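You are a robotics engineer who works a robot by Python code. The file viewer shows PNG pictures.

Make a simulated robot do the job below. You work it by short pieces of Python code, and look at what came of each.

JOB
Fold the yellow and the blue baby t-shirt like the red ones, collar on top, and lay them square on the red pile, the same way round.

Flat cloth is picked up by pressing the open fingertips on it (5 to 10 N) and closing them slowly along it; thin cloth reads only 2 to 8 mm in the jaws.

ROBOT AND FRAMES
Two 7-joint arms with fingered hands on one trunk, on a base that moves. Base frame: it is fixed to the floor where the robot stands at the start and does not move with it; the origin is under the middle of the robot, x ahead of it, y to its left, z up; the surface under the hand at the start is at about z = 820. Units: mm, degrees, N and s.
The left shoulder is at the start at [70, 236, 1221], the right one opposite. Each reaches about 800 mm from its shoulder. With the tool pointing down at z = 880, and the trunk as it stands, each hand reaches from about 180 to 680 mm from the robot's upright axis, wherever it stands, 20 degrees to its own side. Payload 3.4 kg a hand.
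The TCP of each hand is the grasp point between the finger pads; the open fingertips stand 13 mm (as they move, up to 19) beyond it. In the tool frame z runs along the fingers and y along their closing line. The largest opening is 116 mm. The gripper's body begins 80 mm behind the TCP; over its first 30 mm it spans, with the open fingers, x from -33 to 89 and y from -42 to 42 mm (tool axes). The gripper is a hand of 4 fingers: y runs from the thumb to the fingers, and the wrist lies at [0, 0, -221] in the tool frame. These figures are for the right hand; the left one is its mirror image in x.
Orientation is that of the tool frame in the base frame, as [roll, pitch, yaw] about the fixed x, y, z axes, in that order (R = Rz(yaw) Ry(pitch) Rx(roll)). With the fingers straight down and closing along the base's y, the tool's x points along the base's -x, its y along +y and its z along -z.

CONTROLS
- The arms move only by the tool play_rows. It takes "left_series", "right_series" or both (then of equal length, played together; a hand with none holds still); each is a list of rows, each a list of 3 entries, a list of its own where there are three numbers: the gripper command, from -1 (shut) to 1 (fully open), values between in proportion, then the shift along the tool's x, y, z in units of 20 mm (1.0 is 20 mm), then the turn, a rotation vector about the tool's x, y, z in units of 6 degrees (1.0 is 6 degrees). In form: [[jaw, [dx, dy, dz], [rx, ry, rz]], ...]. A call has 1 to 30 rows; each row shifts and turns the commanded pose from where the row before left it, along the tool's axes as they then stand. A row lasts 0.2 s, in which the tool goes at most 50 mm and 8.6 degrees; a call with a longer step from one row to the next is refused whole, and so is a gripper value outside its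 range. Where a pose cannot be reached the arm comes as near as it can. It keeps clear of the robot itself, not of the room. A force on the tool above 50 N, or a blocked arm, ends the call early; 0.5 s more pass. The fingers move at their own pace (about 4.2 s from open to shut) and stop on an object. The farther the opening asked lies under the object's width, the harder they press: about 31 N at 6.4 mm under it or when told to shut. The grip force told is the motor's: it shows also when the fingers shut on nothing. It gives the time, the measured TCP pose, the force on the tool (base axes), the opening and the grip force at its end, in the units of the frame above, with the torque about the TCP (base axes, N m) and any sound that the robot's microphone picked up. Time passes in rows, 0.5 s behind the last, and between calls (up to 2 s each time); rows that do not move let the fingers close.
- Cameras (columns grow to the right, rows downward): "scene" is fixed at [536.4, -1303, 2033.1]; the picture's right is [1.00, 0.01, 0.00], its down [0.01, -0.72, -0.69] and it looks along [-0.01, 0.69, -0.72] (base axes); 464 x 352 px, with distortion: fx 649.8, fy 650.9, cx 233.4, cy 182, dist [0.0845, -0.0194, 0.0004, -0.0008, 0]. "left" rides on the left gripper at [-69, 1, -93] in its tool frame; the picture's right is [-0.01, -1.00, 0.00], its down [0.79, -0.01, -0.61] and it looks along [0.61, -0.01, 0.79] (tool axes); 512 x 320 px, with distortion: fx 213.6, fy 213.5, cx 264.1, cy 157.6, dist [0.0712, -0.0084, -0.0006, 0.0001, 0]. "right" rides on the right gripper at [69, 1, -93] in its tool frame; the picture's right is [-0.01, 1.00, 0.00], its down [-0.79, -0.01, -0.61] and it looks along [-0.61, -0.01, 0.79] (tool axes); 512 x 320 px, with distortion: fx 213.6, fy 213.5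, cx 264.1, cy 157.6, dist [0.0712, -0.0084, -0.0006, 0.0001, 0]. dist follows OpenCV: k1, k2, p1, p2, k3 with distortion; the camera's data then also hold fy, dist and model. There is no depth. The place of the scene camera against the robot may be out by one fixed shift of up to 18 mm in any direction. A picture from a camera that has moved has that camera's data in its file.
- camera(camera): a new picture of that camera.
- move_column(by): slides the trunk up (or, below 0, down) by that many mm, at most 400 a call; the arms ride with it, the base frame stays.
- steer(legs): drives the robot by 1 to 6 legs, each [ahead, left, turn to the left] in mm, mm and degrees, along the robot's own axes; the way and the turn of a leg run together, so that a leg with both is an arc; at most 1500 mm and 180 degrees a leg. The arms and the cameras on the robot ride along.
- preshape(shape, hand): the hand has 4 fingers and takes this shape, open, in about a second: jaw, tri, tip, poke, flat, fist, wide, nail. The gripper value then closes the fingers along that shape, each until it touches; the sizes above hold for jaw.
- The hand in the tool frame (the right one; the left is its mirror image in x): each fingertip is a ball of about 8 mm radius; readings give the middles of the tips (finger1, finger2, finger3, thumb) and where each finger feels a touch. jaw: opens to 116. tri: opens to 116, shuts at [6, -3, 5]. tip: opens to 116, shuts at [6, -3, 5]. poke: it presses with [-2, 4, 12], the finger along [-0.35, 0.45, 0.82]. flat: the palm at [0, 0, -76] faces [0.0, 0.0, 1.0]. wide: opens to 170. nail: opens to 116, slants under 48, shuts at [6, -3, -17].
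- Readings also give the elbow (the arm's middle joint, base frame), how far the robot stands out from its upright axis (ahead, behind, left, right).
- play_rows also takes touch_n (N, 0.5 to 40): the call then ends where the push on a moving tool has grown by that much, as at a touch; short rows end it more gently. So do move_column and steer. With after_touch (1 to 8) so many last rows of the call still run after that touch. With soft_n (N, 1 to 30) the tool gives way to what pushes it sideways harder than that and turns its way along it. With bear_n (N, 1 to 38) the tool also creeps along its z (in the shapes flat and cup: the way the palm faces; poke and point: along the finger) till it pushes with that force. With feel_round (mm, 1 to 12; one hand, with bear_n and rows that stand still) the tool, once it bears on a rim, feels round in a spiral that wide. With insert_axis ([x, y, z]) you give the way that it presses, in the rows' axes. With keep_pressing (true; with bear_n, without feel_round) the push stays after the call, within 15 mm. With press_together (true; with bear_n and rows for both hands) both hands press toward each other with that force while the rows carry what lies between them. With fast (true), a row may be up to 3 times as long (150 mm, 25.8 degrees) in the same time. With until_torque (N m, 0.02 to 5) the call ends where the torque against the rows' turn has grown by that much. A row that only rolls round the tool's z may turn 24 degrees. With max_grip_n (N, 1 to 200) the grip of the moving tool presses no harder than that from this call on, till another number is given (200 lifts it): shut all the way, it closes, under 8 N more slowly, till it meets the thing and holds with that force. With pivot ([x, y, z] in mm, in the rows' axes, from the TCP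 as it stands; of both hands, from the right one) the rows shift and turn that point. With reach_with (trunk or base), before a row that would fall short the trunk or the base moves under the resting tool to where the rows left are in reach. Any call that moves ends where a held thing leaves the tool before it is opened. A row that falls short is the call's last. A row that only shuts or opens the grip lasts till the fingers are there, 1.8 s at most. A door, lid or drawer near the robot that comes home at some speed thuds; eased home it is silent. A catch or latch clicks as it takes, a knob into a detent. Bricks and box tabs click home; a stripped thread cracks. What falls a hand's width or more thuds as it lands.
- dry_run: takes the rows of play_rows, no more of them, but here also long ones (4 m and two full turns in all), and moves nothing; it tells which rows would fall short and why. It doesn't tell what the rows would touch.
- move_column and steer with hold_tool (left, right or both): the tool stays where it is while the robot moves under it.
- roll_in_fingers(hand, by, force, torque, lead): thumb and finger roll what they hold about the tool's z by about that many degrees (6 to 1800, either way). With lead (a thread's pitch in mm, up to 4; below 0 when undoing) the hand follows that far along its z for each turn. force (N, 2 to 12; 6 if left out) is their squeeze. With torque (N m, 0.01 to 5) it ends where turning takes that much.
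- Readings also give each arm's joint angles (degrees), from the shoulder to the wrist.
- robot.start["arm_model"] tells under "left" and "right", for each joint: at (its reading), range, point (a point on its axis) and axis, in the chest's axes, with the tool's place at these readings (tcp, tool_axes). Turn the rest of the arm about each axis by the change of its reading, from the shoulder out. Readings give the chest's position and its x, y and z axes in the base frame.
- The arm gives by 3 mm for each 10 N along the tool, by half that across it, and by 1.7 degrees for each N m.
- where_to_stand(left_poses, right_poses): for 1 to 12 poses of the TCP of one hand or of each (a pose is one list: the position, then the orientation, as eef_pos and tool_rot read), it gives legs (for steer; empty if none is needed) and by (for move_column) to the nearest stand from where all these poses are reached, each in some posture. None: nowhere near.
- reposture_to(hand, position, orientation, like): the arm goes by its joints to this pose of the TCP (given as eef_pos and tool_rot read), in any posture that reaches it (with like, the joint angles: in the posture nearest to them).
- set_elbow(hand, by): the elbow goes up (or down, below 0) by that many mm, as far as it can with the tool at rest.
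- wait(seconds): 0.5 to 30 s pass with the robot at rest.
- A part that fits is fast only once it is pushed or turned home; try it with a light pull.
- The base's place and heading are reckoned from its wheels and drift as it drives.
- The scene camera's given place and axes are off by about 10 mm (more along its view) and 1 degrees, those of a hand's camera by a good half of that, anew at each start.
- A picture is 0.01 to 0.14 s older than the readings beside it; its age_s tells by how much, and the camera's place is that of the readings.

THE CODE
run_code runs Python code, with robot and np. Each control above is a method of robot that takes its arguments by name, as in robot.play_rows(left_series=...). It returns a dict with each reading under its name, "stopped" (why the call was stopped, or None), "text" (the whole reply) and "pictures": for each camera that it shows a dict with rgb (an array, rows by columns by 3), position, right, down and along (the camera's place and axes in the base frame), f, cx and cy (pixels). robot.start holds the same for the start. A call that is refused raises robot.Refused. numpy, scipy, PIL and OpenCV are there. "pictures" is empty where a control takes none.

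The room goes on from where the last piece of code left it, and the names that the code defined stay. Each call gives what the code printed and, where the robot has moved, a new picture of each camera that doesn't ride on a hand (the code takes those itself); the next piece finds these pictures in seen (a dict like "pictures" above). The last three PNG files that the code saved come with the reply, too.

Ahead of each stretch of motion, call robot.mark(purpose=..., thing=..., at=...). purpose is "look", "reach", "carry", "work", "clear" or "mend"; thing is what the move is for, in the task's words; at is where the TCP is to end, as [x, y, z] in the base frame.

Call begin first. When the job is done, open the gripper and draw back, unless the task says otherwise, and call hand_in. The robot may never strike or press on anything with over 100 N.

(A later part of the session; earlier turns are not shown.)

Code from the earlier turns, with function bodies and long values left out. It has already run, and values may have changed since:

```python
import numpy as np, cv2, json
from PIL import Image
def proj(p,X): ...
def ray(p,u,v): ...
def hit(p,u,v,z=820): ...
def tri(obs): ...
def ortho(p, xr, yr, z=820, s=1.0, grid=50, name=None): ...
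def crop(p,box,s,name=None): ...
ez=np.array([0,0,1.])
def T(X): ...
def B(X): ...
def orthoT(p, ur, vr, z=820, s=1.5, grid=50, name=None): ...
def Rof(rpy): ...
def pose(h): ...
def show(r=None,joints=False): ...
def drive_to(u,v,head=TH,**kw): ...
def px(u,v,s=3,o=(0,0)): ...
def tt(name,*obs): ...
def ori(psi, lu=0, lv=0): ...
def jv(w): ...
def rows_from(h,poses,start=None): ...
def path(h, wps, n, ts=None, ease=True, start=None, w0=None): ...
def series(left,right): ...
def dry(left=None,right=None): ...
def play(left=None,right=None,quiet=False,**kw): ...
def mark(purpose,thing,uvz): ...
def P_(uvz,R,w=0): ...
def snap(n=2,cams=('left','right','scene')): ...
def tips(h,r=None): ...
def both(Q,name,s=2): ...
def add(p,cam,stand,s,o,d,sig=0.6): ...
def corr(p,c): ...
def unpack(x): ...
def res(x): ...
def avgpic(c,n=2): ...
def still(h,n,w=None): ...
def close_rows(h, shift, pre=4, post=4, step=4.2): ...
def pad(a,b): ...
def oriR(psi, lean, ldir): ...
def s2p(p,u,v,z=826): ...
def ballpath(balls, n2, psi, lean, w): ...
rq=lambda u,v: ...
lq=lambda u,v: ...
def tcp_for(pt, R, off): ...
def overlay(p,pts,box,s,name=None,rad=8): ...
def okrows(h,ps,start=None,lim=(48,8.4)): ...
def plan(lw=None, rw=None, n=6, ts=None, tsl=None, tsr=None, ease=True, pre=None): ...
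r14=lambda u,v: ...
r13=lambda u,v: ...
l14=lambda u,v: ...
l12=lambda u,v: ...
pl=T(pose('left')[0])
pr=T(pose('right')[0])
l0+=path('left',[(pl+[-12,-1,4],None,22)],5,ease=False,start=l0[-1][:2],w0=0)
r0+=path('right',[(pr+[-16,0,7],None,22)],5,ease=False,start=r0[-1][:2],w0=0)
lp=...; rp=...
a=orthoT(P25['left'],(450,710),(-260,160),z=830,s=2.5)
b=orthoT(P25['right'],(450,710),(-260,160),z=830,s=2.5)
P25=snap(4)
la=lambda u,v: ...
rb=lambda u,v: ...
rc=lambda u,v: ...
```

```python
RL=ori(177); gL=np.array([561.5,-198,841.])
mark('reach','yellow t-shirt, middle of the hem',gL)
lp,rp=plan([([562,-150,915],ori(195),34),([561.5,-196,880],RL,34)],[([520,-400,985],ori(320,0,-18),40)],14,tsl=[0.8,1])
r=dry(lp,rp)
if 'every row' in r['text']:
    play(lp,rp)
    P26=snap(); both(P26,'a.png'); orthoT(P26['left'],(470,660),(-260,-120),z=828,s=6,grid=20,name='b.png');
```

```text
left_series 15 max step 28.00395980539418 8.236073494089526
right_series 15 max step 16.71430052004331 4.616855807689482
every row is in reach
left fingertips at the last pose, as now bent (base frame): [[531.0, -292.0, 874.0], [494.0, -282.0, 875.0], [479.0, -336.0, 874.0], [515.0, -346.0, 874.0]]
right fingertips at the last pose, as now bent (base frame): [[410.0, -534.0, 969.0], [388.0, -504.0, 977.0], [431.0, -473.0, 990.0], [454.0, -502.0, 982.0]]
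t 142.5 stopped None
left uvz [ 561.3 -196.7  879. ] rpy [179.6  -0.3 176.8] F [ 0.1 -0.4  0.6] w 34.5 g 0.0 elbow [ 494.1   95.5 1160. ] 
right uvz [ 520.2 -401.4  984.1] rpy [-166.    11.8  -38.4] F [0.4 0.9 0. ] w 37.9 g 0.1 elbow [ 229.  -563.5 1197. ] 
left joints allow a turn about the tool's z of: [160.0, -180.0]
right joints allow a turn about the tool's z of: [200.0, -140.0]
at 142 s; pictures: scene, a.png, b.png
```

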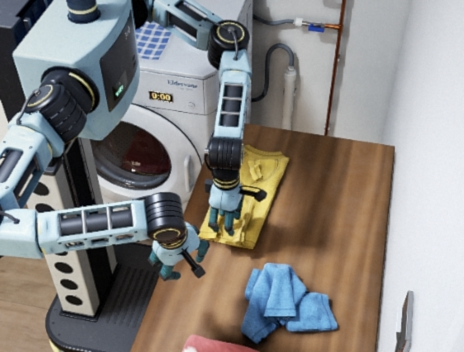

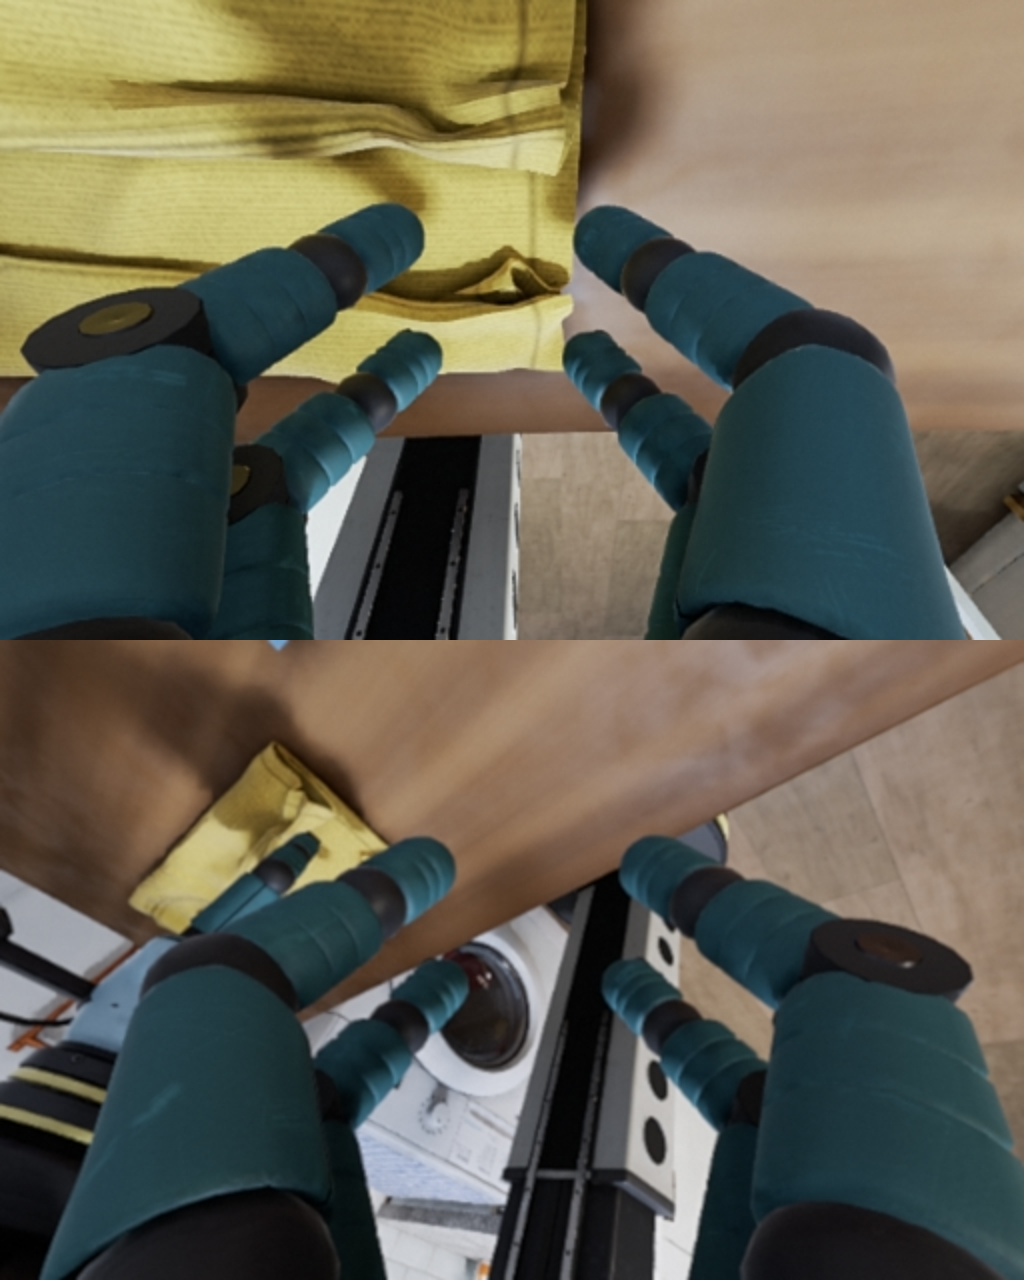

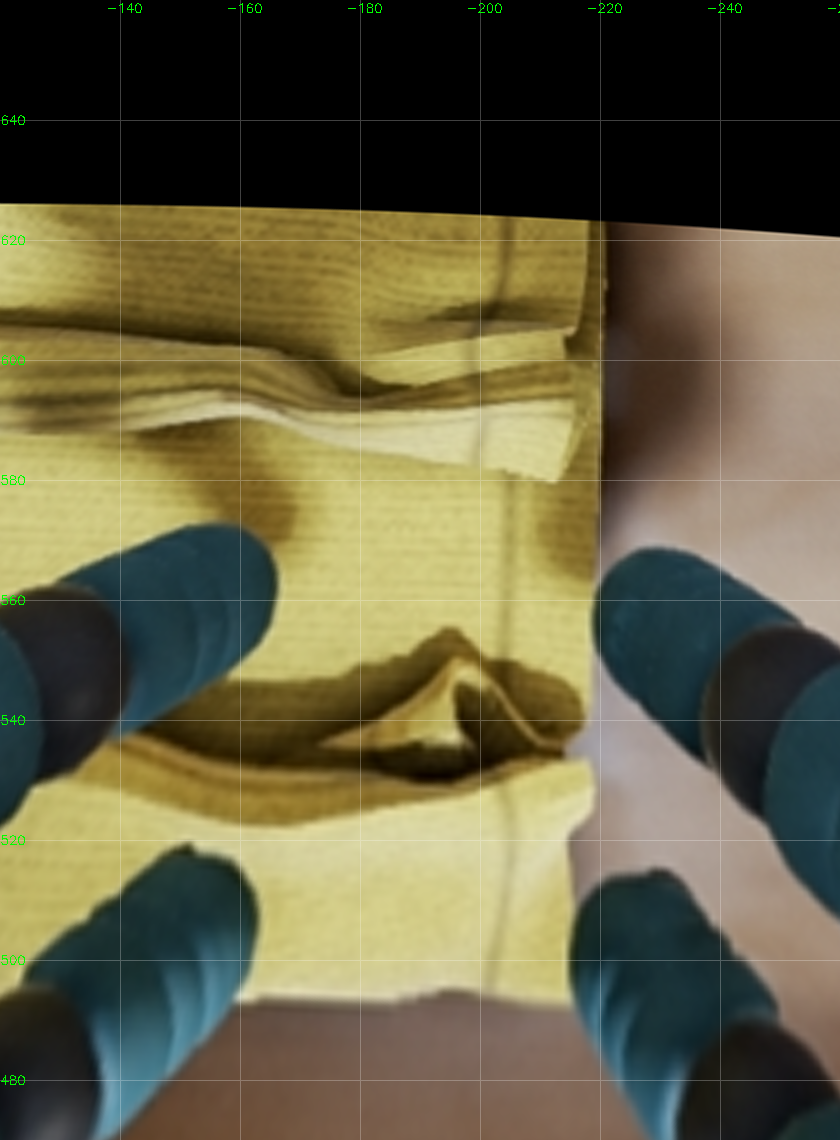

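```python
gL=np.array([562,-196.5,839.])
mark('work','yellow t-shirt, pinch the hem',gL)
lp,_=plan([(gL,RL,34)],None,5); play(lp,None,quiet=True)
r=play(close_rows('left',[0.04,0.8],pre=6),None,bear_n=7); print(r['left_fingertips'])
P27=snap(1); both(P27,'a.png'); orthoT(P27['scene'],(420,760),(-280,170),z=828,s=2.8,name='b.png');
```

```text
left joints allow a turn about the tool's z of: [160.0, -190.0]
t 148.2 stopped None
left uvz [ 562.7 -184.8  831.9] rpy [-179.7    0.3  176.8] F [ 0.  -2.5  7.4] w 16.9 g 30.7 elbow [ 491.3  103.1 1139.1] 
right uvz [ 520.1 -401.1  984.6] rpy [-166.    11.7  -38.4] F [0.2 0.6 0. ] w 37.9 g 0.1 elbow [ 229.9 -563.3 1197. ] 
left joints allow a turn about the tool's z of: [160.0, -190.0]
[[-19.1, 6.5, 0.3], [19.0, 8.1, 0.9], [19.1, -7.8, 1.0], [-19.5, -10.6, 1.2]]
at 148 s; pictures: scene, a.png, b.png
```

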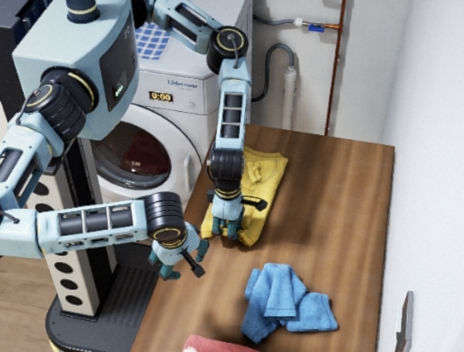

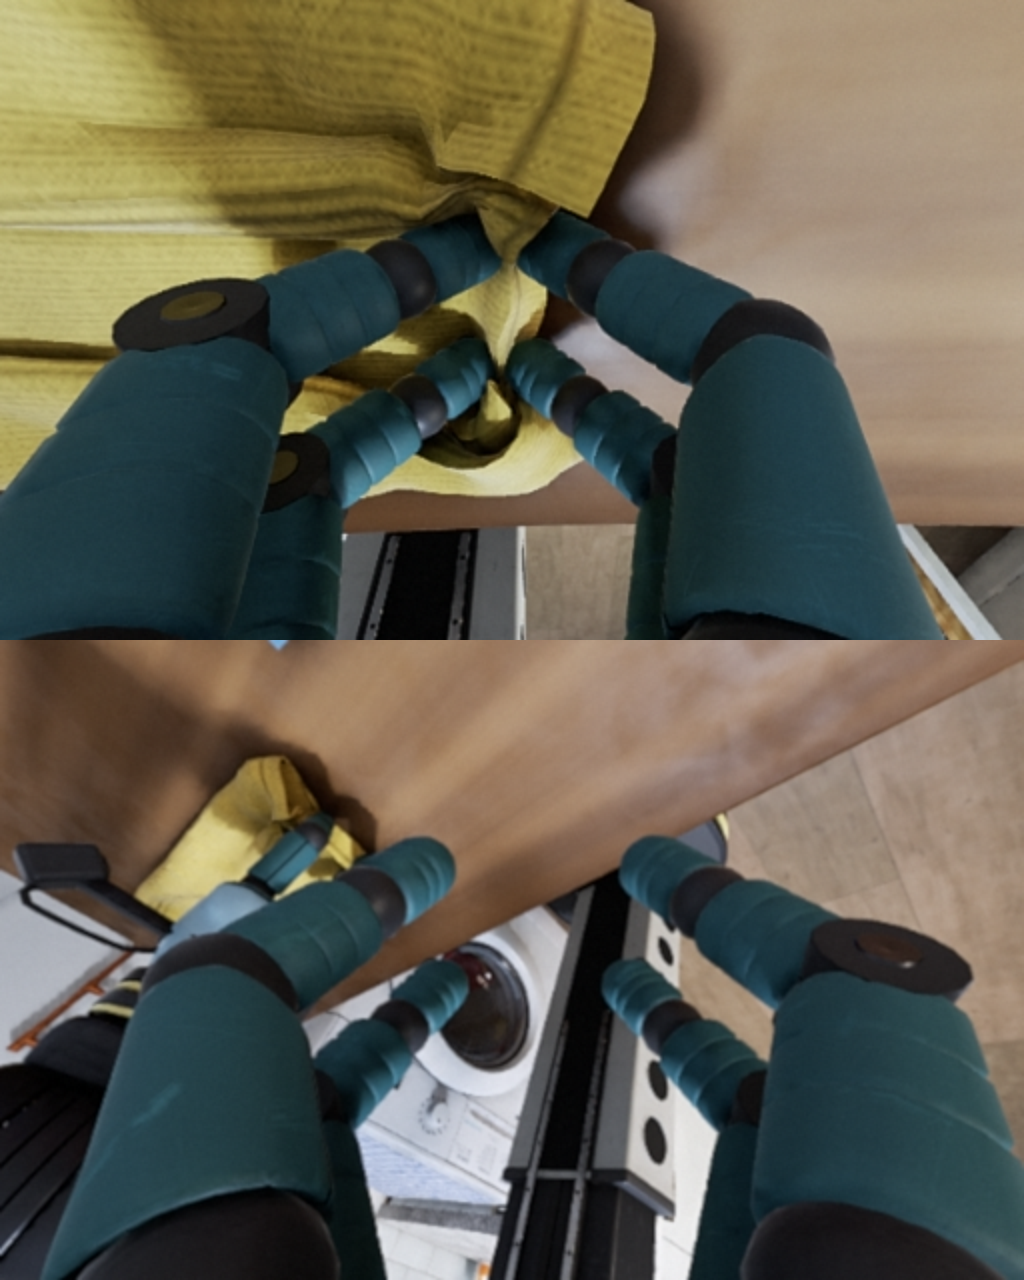

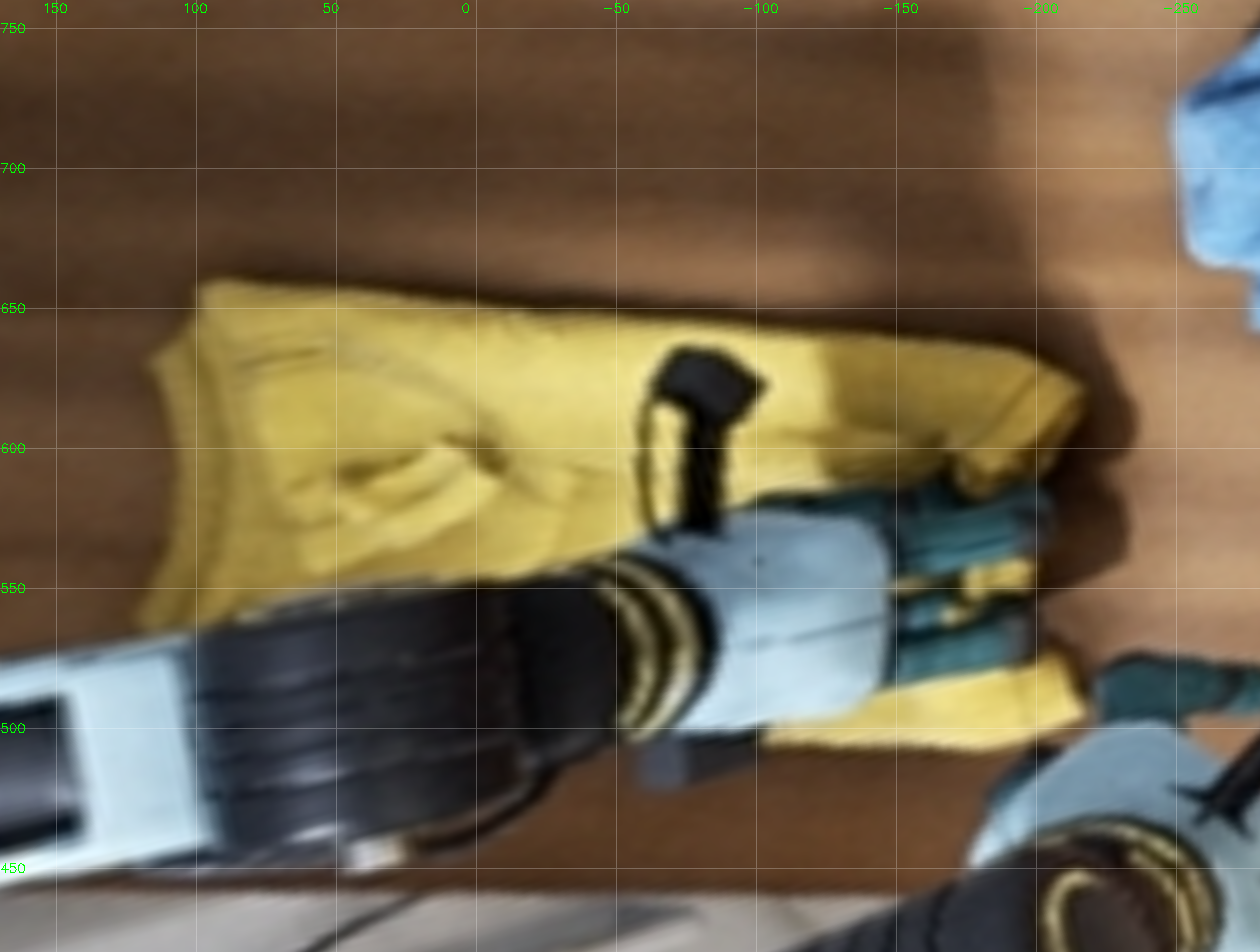

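```python
ux=lambda v:562.7+0.068*(v+185)
wl=[([ux(v),v,z],oriR(176.5,le,86),0) for v,z,le in ((-152,893,11),(-68,940,24),(14,912,37),(62,858,45))]
lp,_=plan(wl,None,17,ts=[0.24,0.52,0.78,1]); r=dry(lp,None)
if 'every row' in r['text']:
    mark('work','yellow t-shirt, fold the lower half up',wl[-1][0])
    play(lp,None)
    P28=snap(1); both(P28,'a.png'); orthoT(P28['scene'],(420,760),(-200,200),z=828,s=2.8,name='b.png');
```

```text
left_series 17 max step 28.380897071464823 3.817705582635447
every row is in reach
left fingertips at the last pose, as now bent (base frame): [[598.0, -67.0, 852.0], [561.0, -55.0, 850.0], [558.0, -66.0, 861.0], [594.0, -79.0, 863.0]]
t 152.9 stopped None
left uvz [578.3  62.6 856.6] rpy [-135.1   -0.5  176.7] F [2.2 0.2 4.2] w 14.8 g 30.3 elbow [ 372.5  404.4 1127. ] 
right uvz [ 520.5 -400.5  984.6] rpy [-166.    11.7  -38.4] F [0.4 0.5 0.4] w 37.9 g 0.0 elbow [ 229.  -563.5 1197. ] 
left joints allow a turn about the tool's z of: [100.0, -280.0]
at 153 s; pictures: scene, a.png, b.png
```

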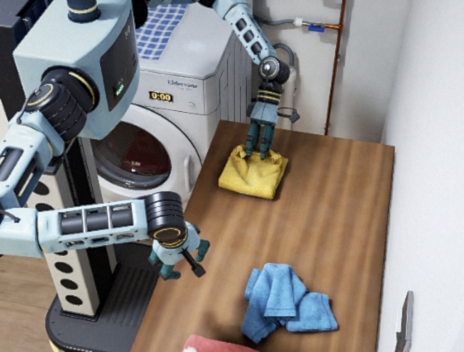

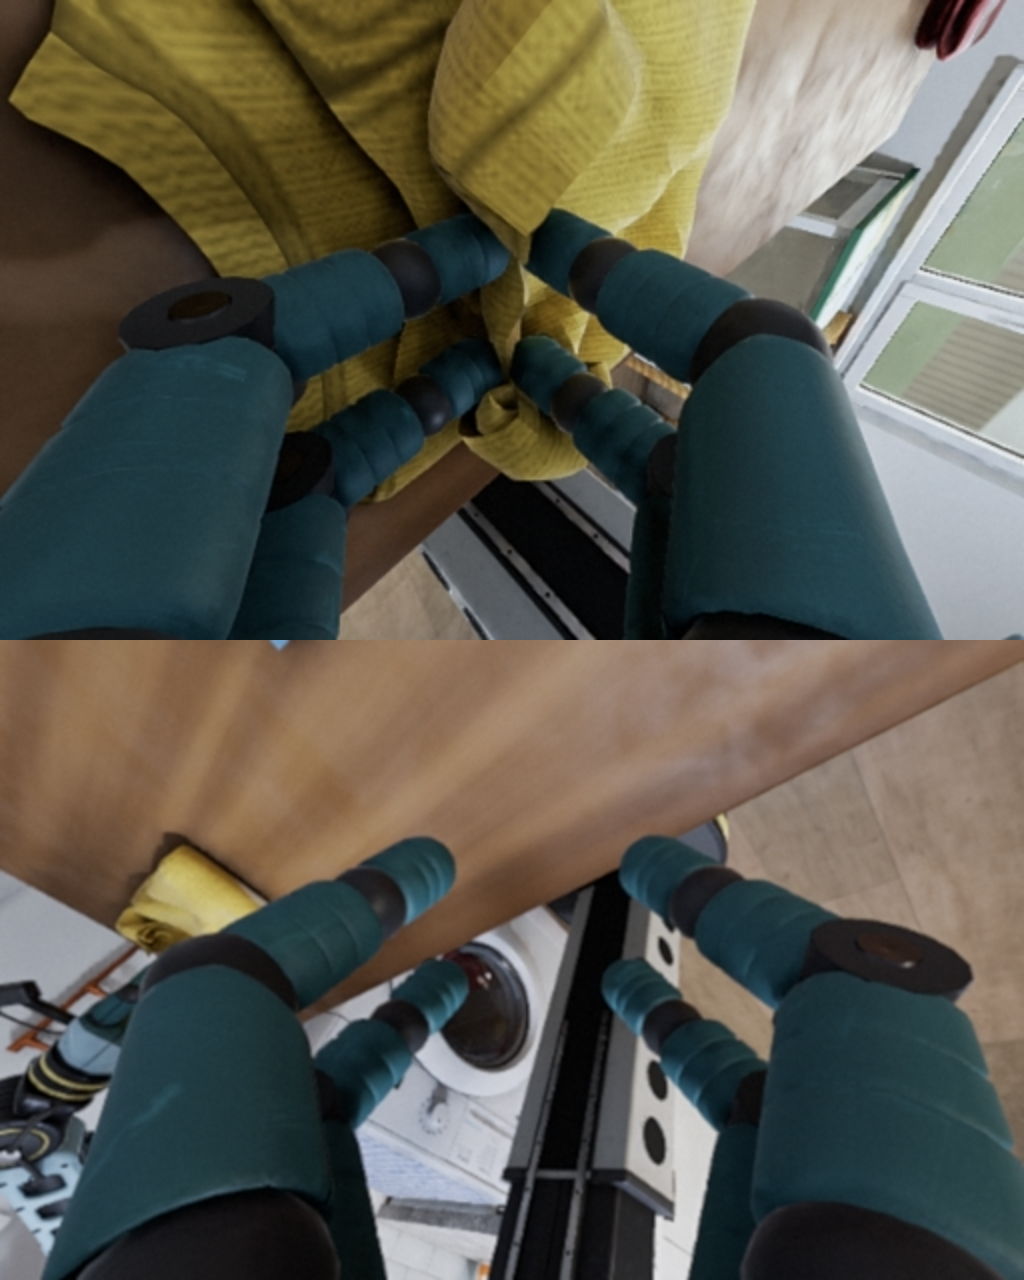

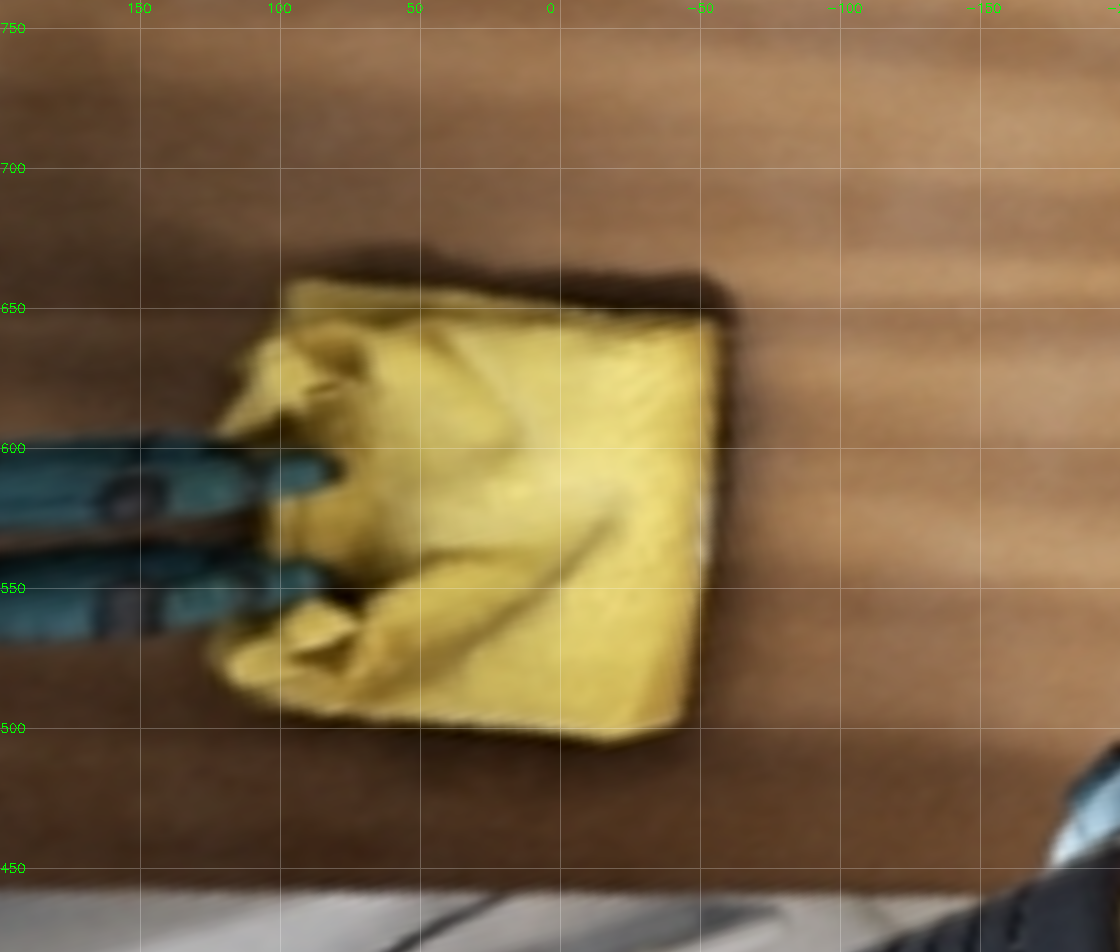

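```python
pl=T(pose('left')[0])
l0=path('left',[(pl+[0,6,7],None,24)],5,ease=False)
r0=path('right',[([540,-300,965],ori(335,0,-22),40)],5,ease=False)
mark('clear','yellow t-shirt, hem',[585,135,945])
lp,rp=plan([(pl+[2,34,22],oriR(176.5,42,86),28),([585,135,945],oriR(200,15,86),40)],[([568,-105,915],ori(355,0,-28),40)],9,tsl=[0.35,1],pre=(l0,r0))
r=dry(lp,rp)
play(lp,rp)
P29=snap(3); both(P29,'a.png'); orthoT(P29['scene'],(420,760),(-200,200),z=828,s=2.8,name='b.png');
```

```text
left_series 14 max step 16.329449950144003 7.980601583184647
right_series 14 max step 29.573636359459705 3.0828914209214426
every row is in reach
left fingertips at the last pose, as now bent (base frame): [[618.0, 11.0, 941.0], [580.0, 8.0, 944.0], [583.0, -8.0, 947.0], [621.0, -6.0, 943.0]]
right fingertips at the last pose, as now bent (base frame): [[542.0, -254.0, 896.0], [506.0, -242.0, 898.0], [522.0, -196.0, 924.0], [558.0, -207.0, 923.0]]
t 157.1 stopped None
left uvz [584.7 135.  944.4] rpy [-166.3   -5.9 -160.8] F [0.9 0.1 1.4] w 38.1 g 0.1 elbow [ 381.2  415.6 1188. ] 
right uvz [ 568.4 -104.7  914.7] rpy [-152.3    2.3   -4.5] F [0.2 0.1 0.2] w 37.9 g 0.1 elbow [ 457.5 -463.  1239. ] 
left joints allow a turn about the tool's z of: [150.0, -190.0]
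right joints allow a turn about the tool's z of: [210.0, -150.0]
at 157 s; pictures: scene, a.png, b.png
```

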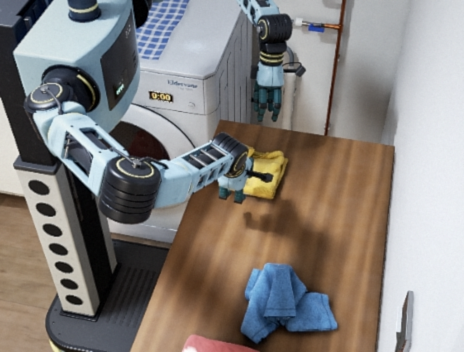

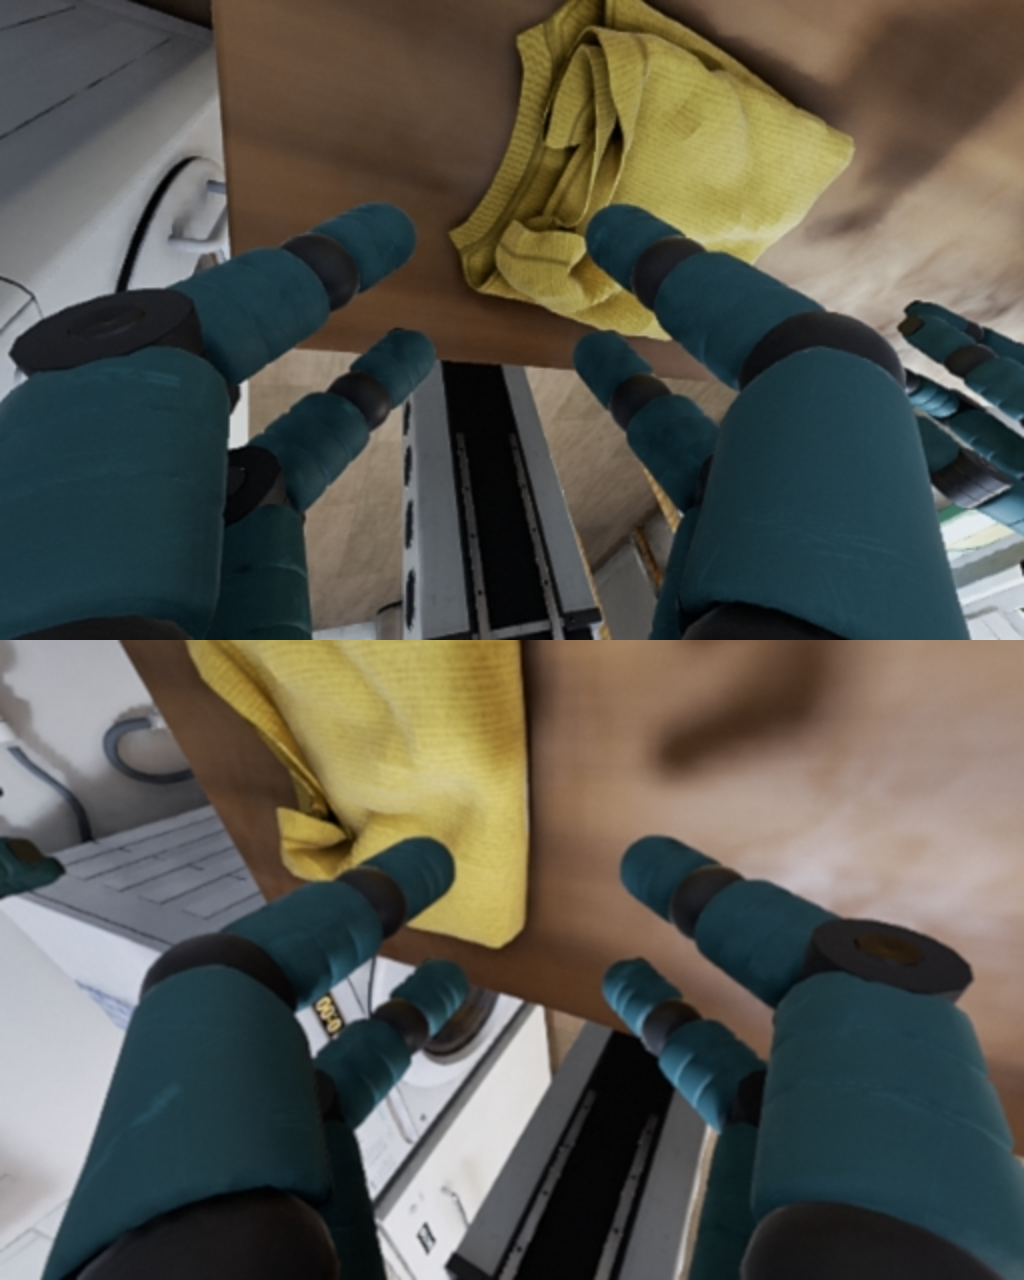

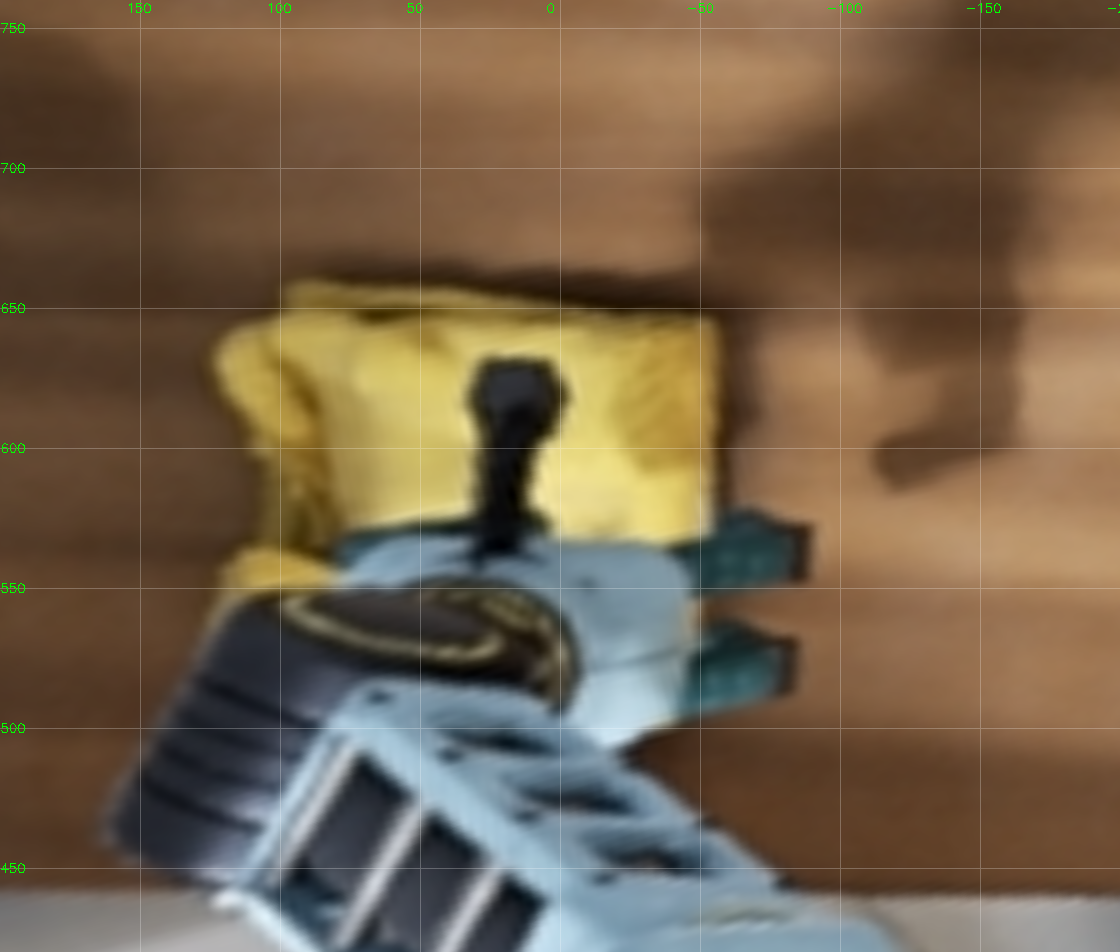

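```python
crop(P29['left'],(215,0,435,180),6,'a.png'); crop(P29['right'],(85,0,285,165),6,'b.png')
print(T(P29['left']['position']),T(P29['right']['position']))
```

```text
[ 649.3  173.1 1024.4] [ 633.  -152.4  993.4]
at 157 s; pictures: a.png, b.png
```

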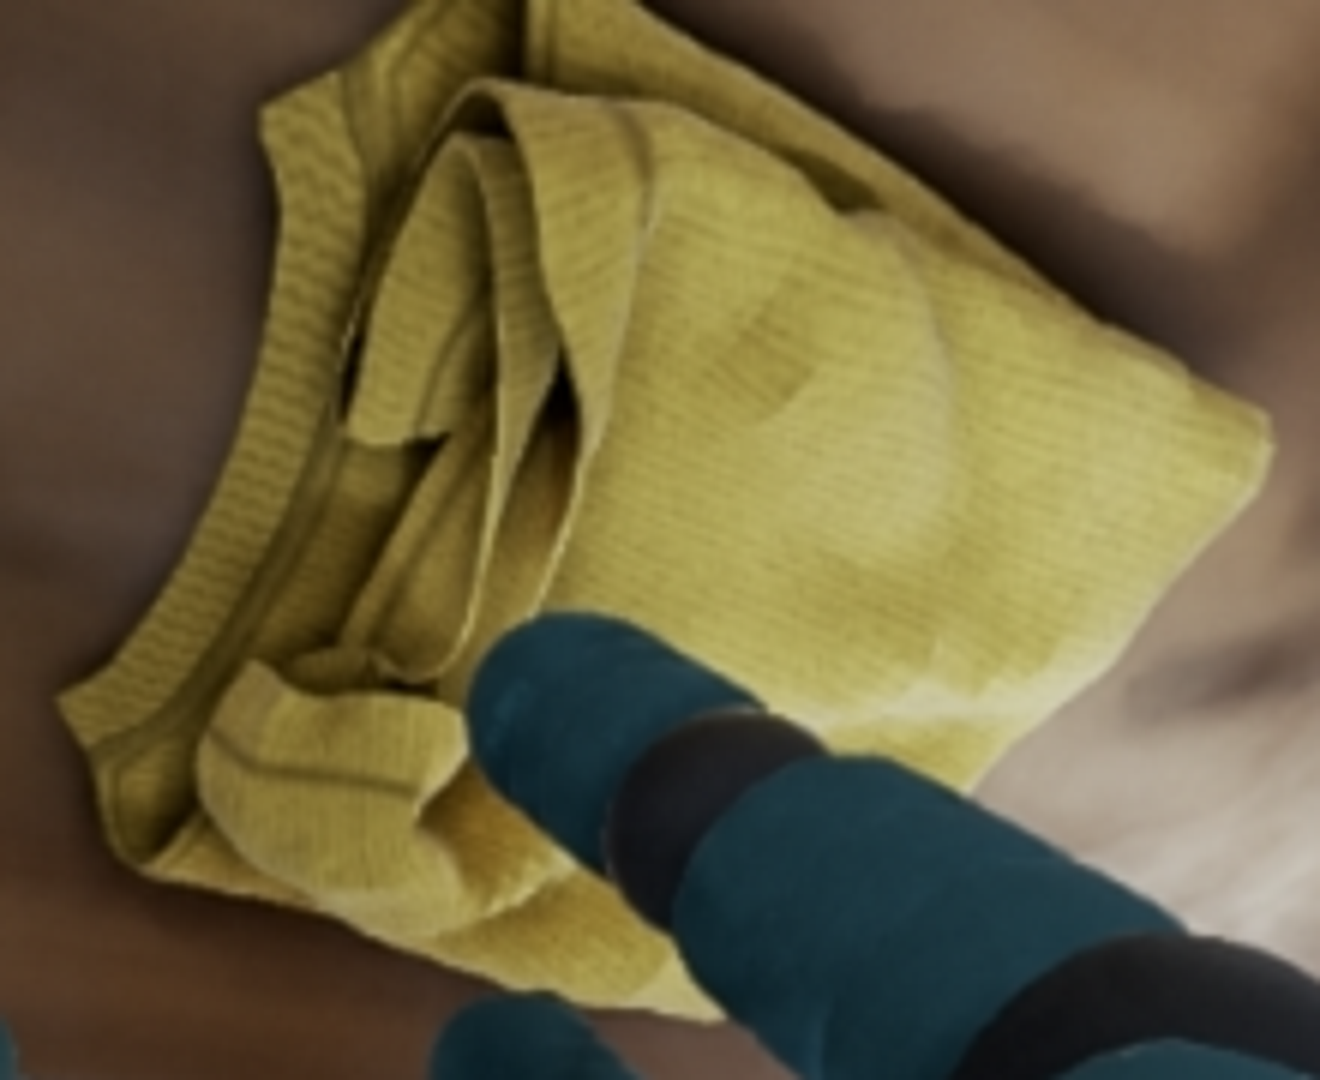

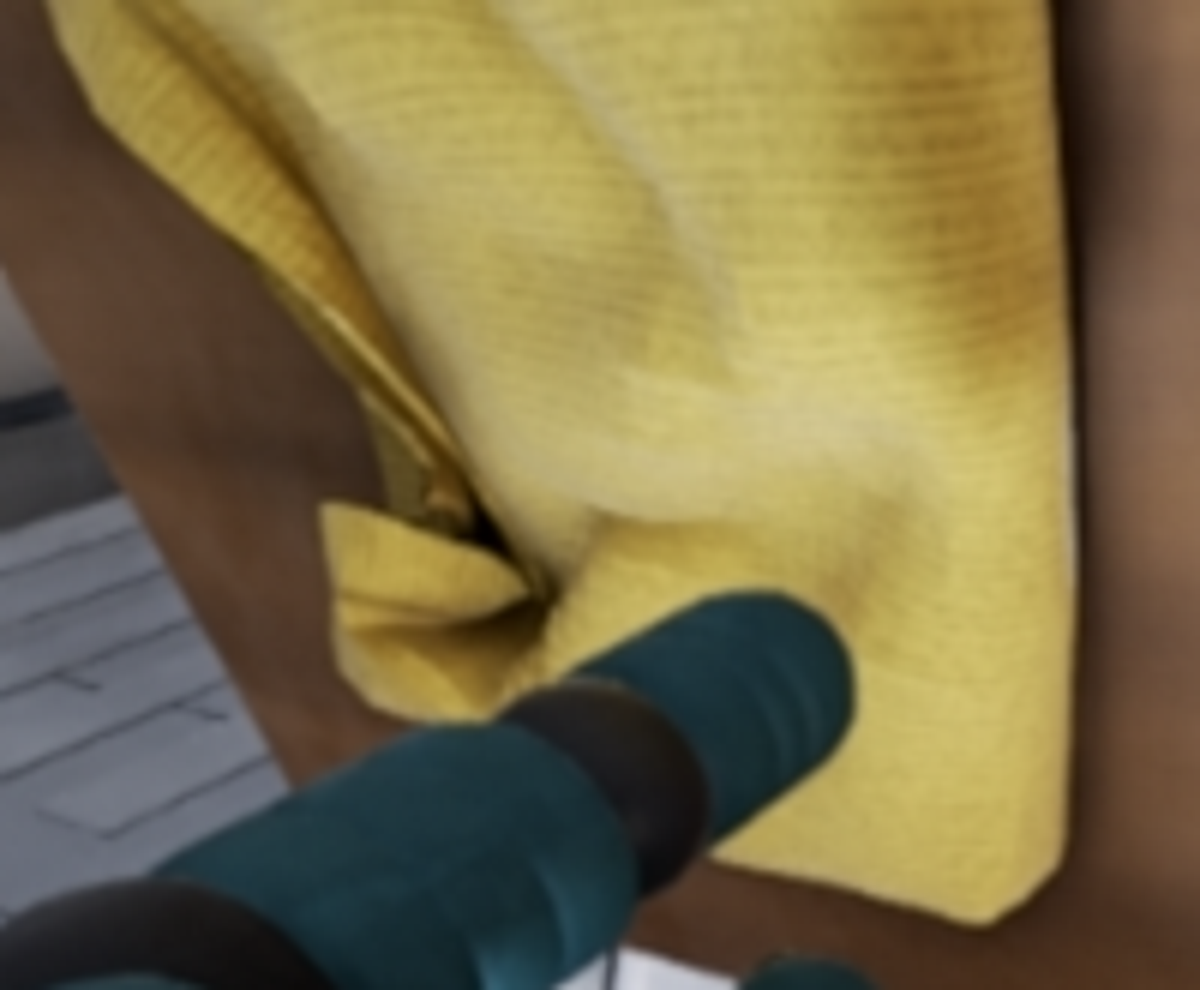

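```python
la=lambda u,v:(P29['left'],px(u,v,6,(215,0))); rb=lambda u,v:(P29['right'],px(u,v,6,(85,0))); sc=lambda u,v:(P29['scene'],s2p(P29['scene'],u,v,828))
tt('ear tip',la(250,660),rb(322,503)); tt('ear2',la(465,712),rb(528,592)); tt('ear stitch',la(205,740),rb(335,598)); tt('far ear',la(485,80),sc(632,123)); tt('far ear2',la(510,100),rb(95,110))
tt('foldfar top',la(1265,412),sc(646,-50)); tt('foldnear top',la(715,1022),rb(985,925))
for z in (822,826,830,835): print(z,T(hit(P29['right'],*rb(1075,500)[1],z)),T(hit(P29['right'],*rb(1052,20)[1],z)),T(hit(P29['right'],*rb(1065,860)[1],z)), T(hit(P29['left'],*la(1130,630)[1],z+12)))
```

```text
ear tip [564.  101.8 844.2] [0.2 0.2]
ear2 [555.4  56.5 839.3] [5.3 5.3]
ear stitch [548.1 105.2 847.4] [1.9 1.9]
far ear [640.1 100.8 849.1] [5. 5.]
far ear2 [635.   98.3 851.8] [9.5 9.5]
foldfar top [646.5 -59.5 838.4] [0.9 0.9]
foldnear top [500.8 -37.3 844.3] [0.4 0.4]
822 [569.1 -51.4 822. ] [626.4 -54.8 822. ] [501.2 -41.4 822. ] [605.5 -75.3 834. ]
826 [570.6 -53.7 826. ] [626.6 -57.1 826. ] [504.3 -43.9 826. ] [606.5 -70.  838. ]
830 [572.1 -56.1 830. ] [626.7 -59.4 830. ] [507.3 -46.5 830. ] [607.4 -64.8 842. ]
835 [573.9 -59.  835. ] [626.9 -62.2 835. ] [511.2 -49.8 835. ] [608.5 -58.3 847. ]
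at 157 s; pictures: none, as the robot has not moved
```

```python
RR=oriR(354,20,264); av=np.array([0.105,0.995,0])
low=np.array([572,-55,0])-av*9+ez*831
# lower ball is on the -v side
ysg=1 if T(RR[:,1])@av<0 else -1
gR=tcp_for(low,RR,[0,25*ysg,5]); print(gR,ysg)
mark('reach','yellow t-shirt, fold end',gR)
lp,rp=plan([([545,170,1030],ori(215),40)],[(gR+[0,-6,18],RR,34),(gR,RR,34)],8,tsr=[0.7,1]); play(lp,rp,quiet=True)
r=play(None,still('right',5),bear_n=5); print(T(tips('right')))
P30=snap(1); both(P30,'a.png')
```

```text
[573.3 -42.3 844.2] 1
left joints allow a turn about the tool's z of: [170.0, -160.0]
right joints allow a turn about the tool's z of: [180.0, -170.0]
t 160.7 stopped None
left uvz [ 545.   170.  1029.7] rpy [-179.9   -0.1 -144.8] F [ 0.6 -0.7  0. ] w 38.1 g 0.0 elbow [ 374.6  422.3 1219. ] 
right uvz [573.2 -41.4 842.9] rpy [-159.6   -0.1   -5.9] F [ 0.3 -1.1  4. ] w 32.9 g 0.1 elbow [ 507.8 -371.8 1212. ] 
right joints allow a turn about the tool's z of: [180.0, -170.0]
[[590.2 -64.7 830. ]
 [552.3 -61.8 829.7]
 [556.8 -14.6 846.7]
 [593.9 -18.  847.3]]
at 163 s; pictures: scene, a.png
```

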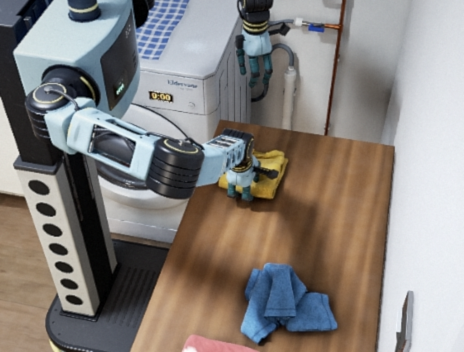

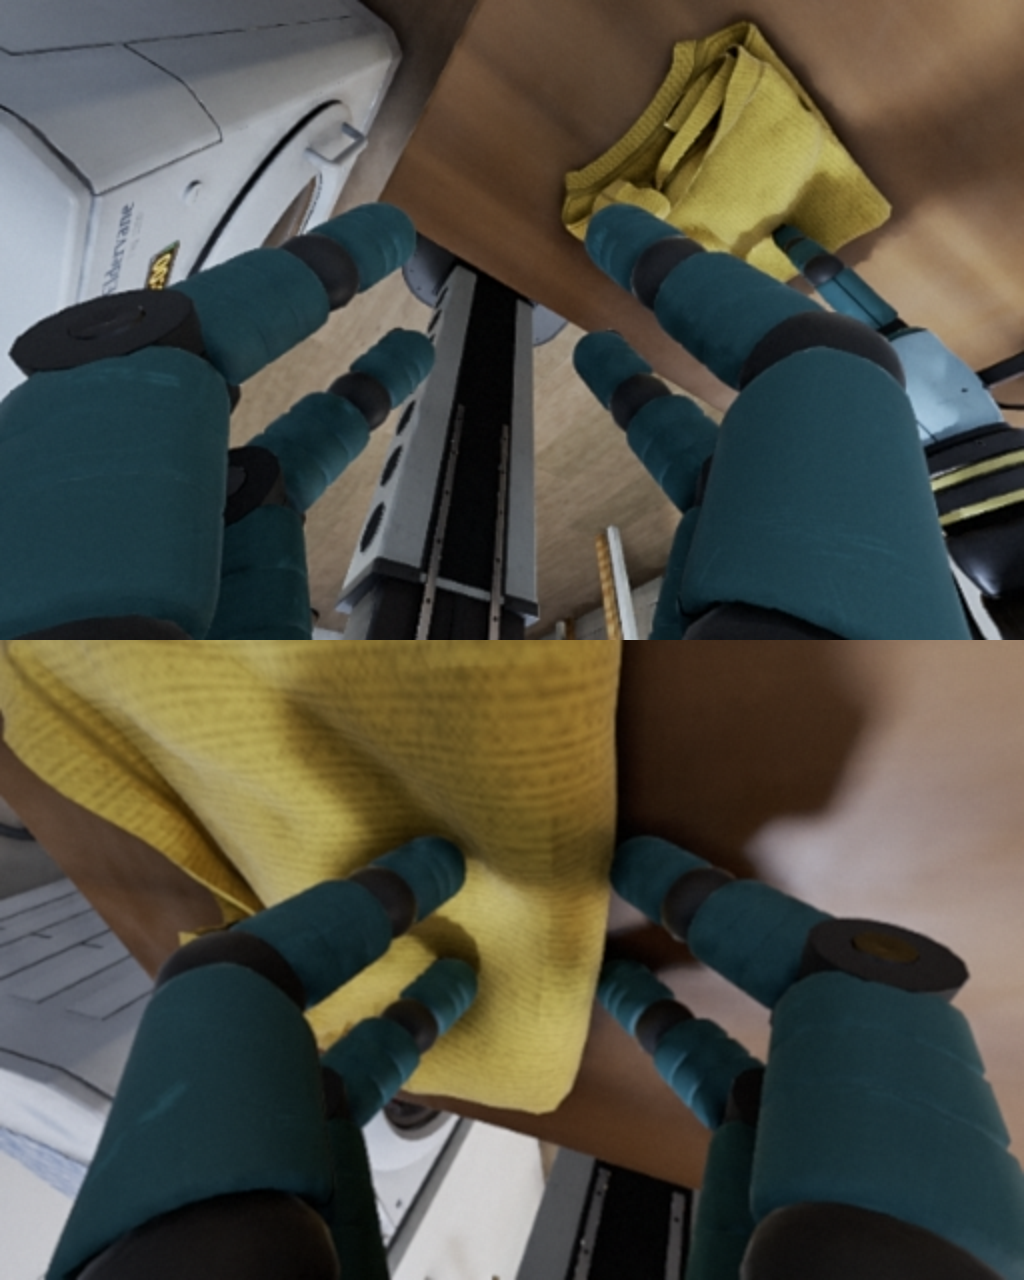

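```python
up0=np.array([575.3,-16.5,0]); rp=[]
p0,R0=pose('right')
seq=[(34,17),(34,14),(34,12.5),(30,13.5),(26,15),(22,16.5),(18,18),(14,20),(0,21),(0,22),(0,22),(0,22),(0,22)]
for w,le in seq:
    D=max(w,10)+16; R=oriR(354,le,264); up=up0+ez*(829.7+D*np.sin(np.radians(le)))
    rp.append((B(tcp_for(up,R,[0,-D/2,5])),R,w))
mark('work','yellow t-shirt, pinch the fold end',T(rp[-1][0]))
r=play(None,rp,bear_n=6); print(r['right_fingertips']); print(T(tips('right')))
P31=snap(1); both(P31,'a.png'); orthoT(P31['scene'],(420,760),(-200,200),z=828,s=2.8,name='b.png');
```

```text
t 165.3 stopped None
left uvz [ 545.1  170.1 1029.6] rpy [-179.9   -0.2 -144.8] F [ 0.7 -0.3  0.2] w 38.1 g 0.0 elbow [ 374.6  422.3 1219. ] 
right uvz [573.7 -30.  836.9] rpy [-158.2    0.1   -5.9] F [ 0.4 -1.   3.8] w 15.8 g 31.2 elbow [ 508.6 -366.5 1203. ] 
right joints allow a turn about the tool's z of: [180.0, -170.0]
[[19.0, 6.2, 0.3], [-18.3, 8.0, 0.9], [-18.6, -8.8, 2.0], [17.9, -10.2, 1.3]]
[[592.  -37.5 834.3]
 [554.8 -35.2 833.1]
 [556.1 -19.2 838.3]
 [592.5 -21.9 839.4]]
at 167 s; pictures: scene, a.png, b.png
```

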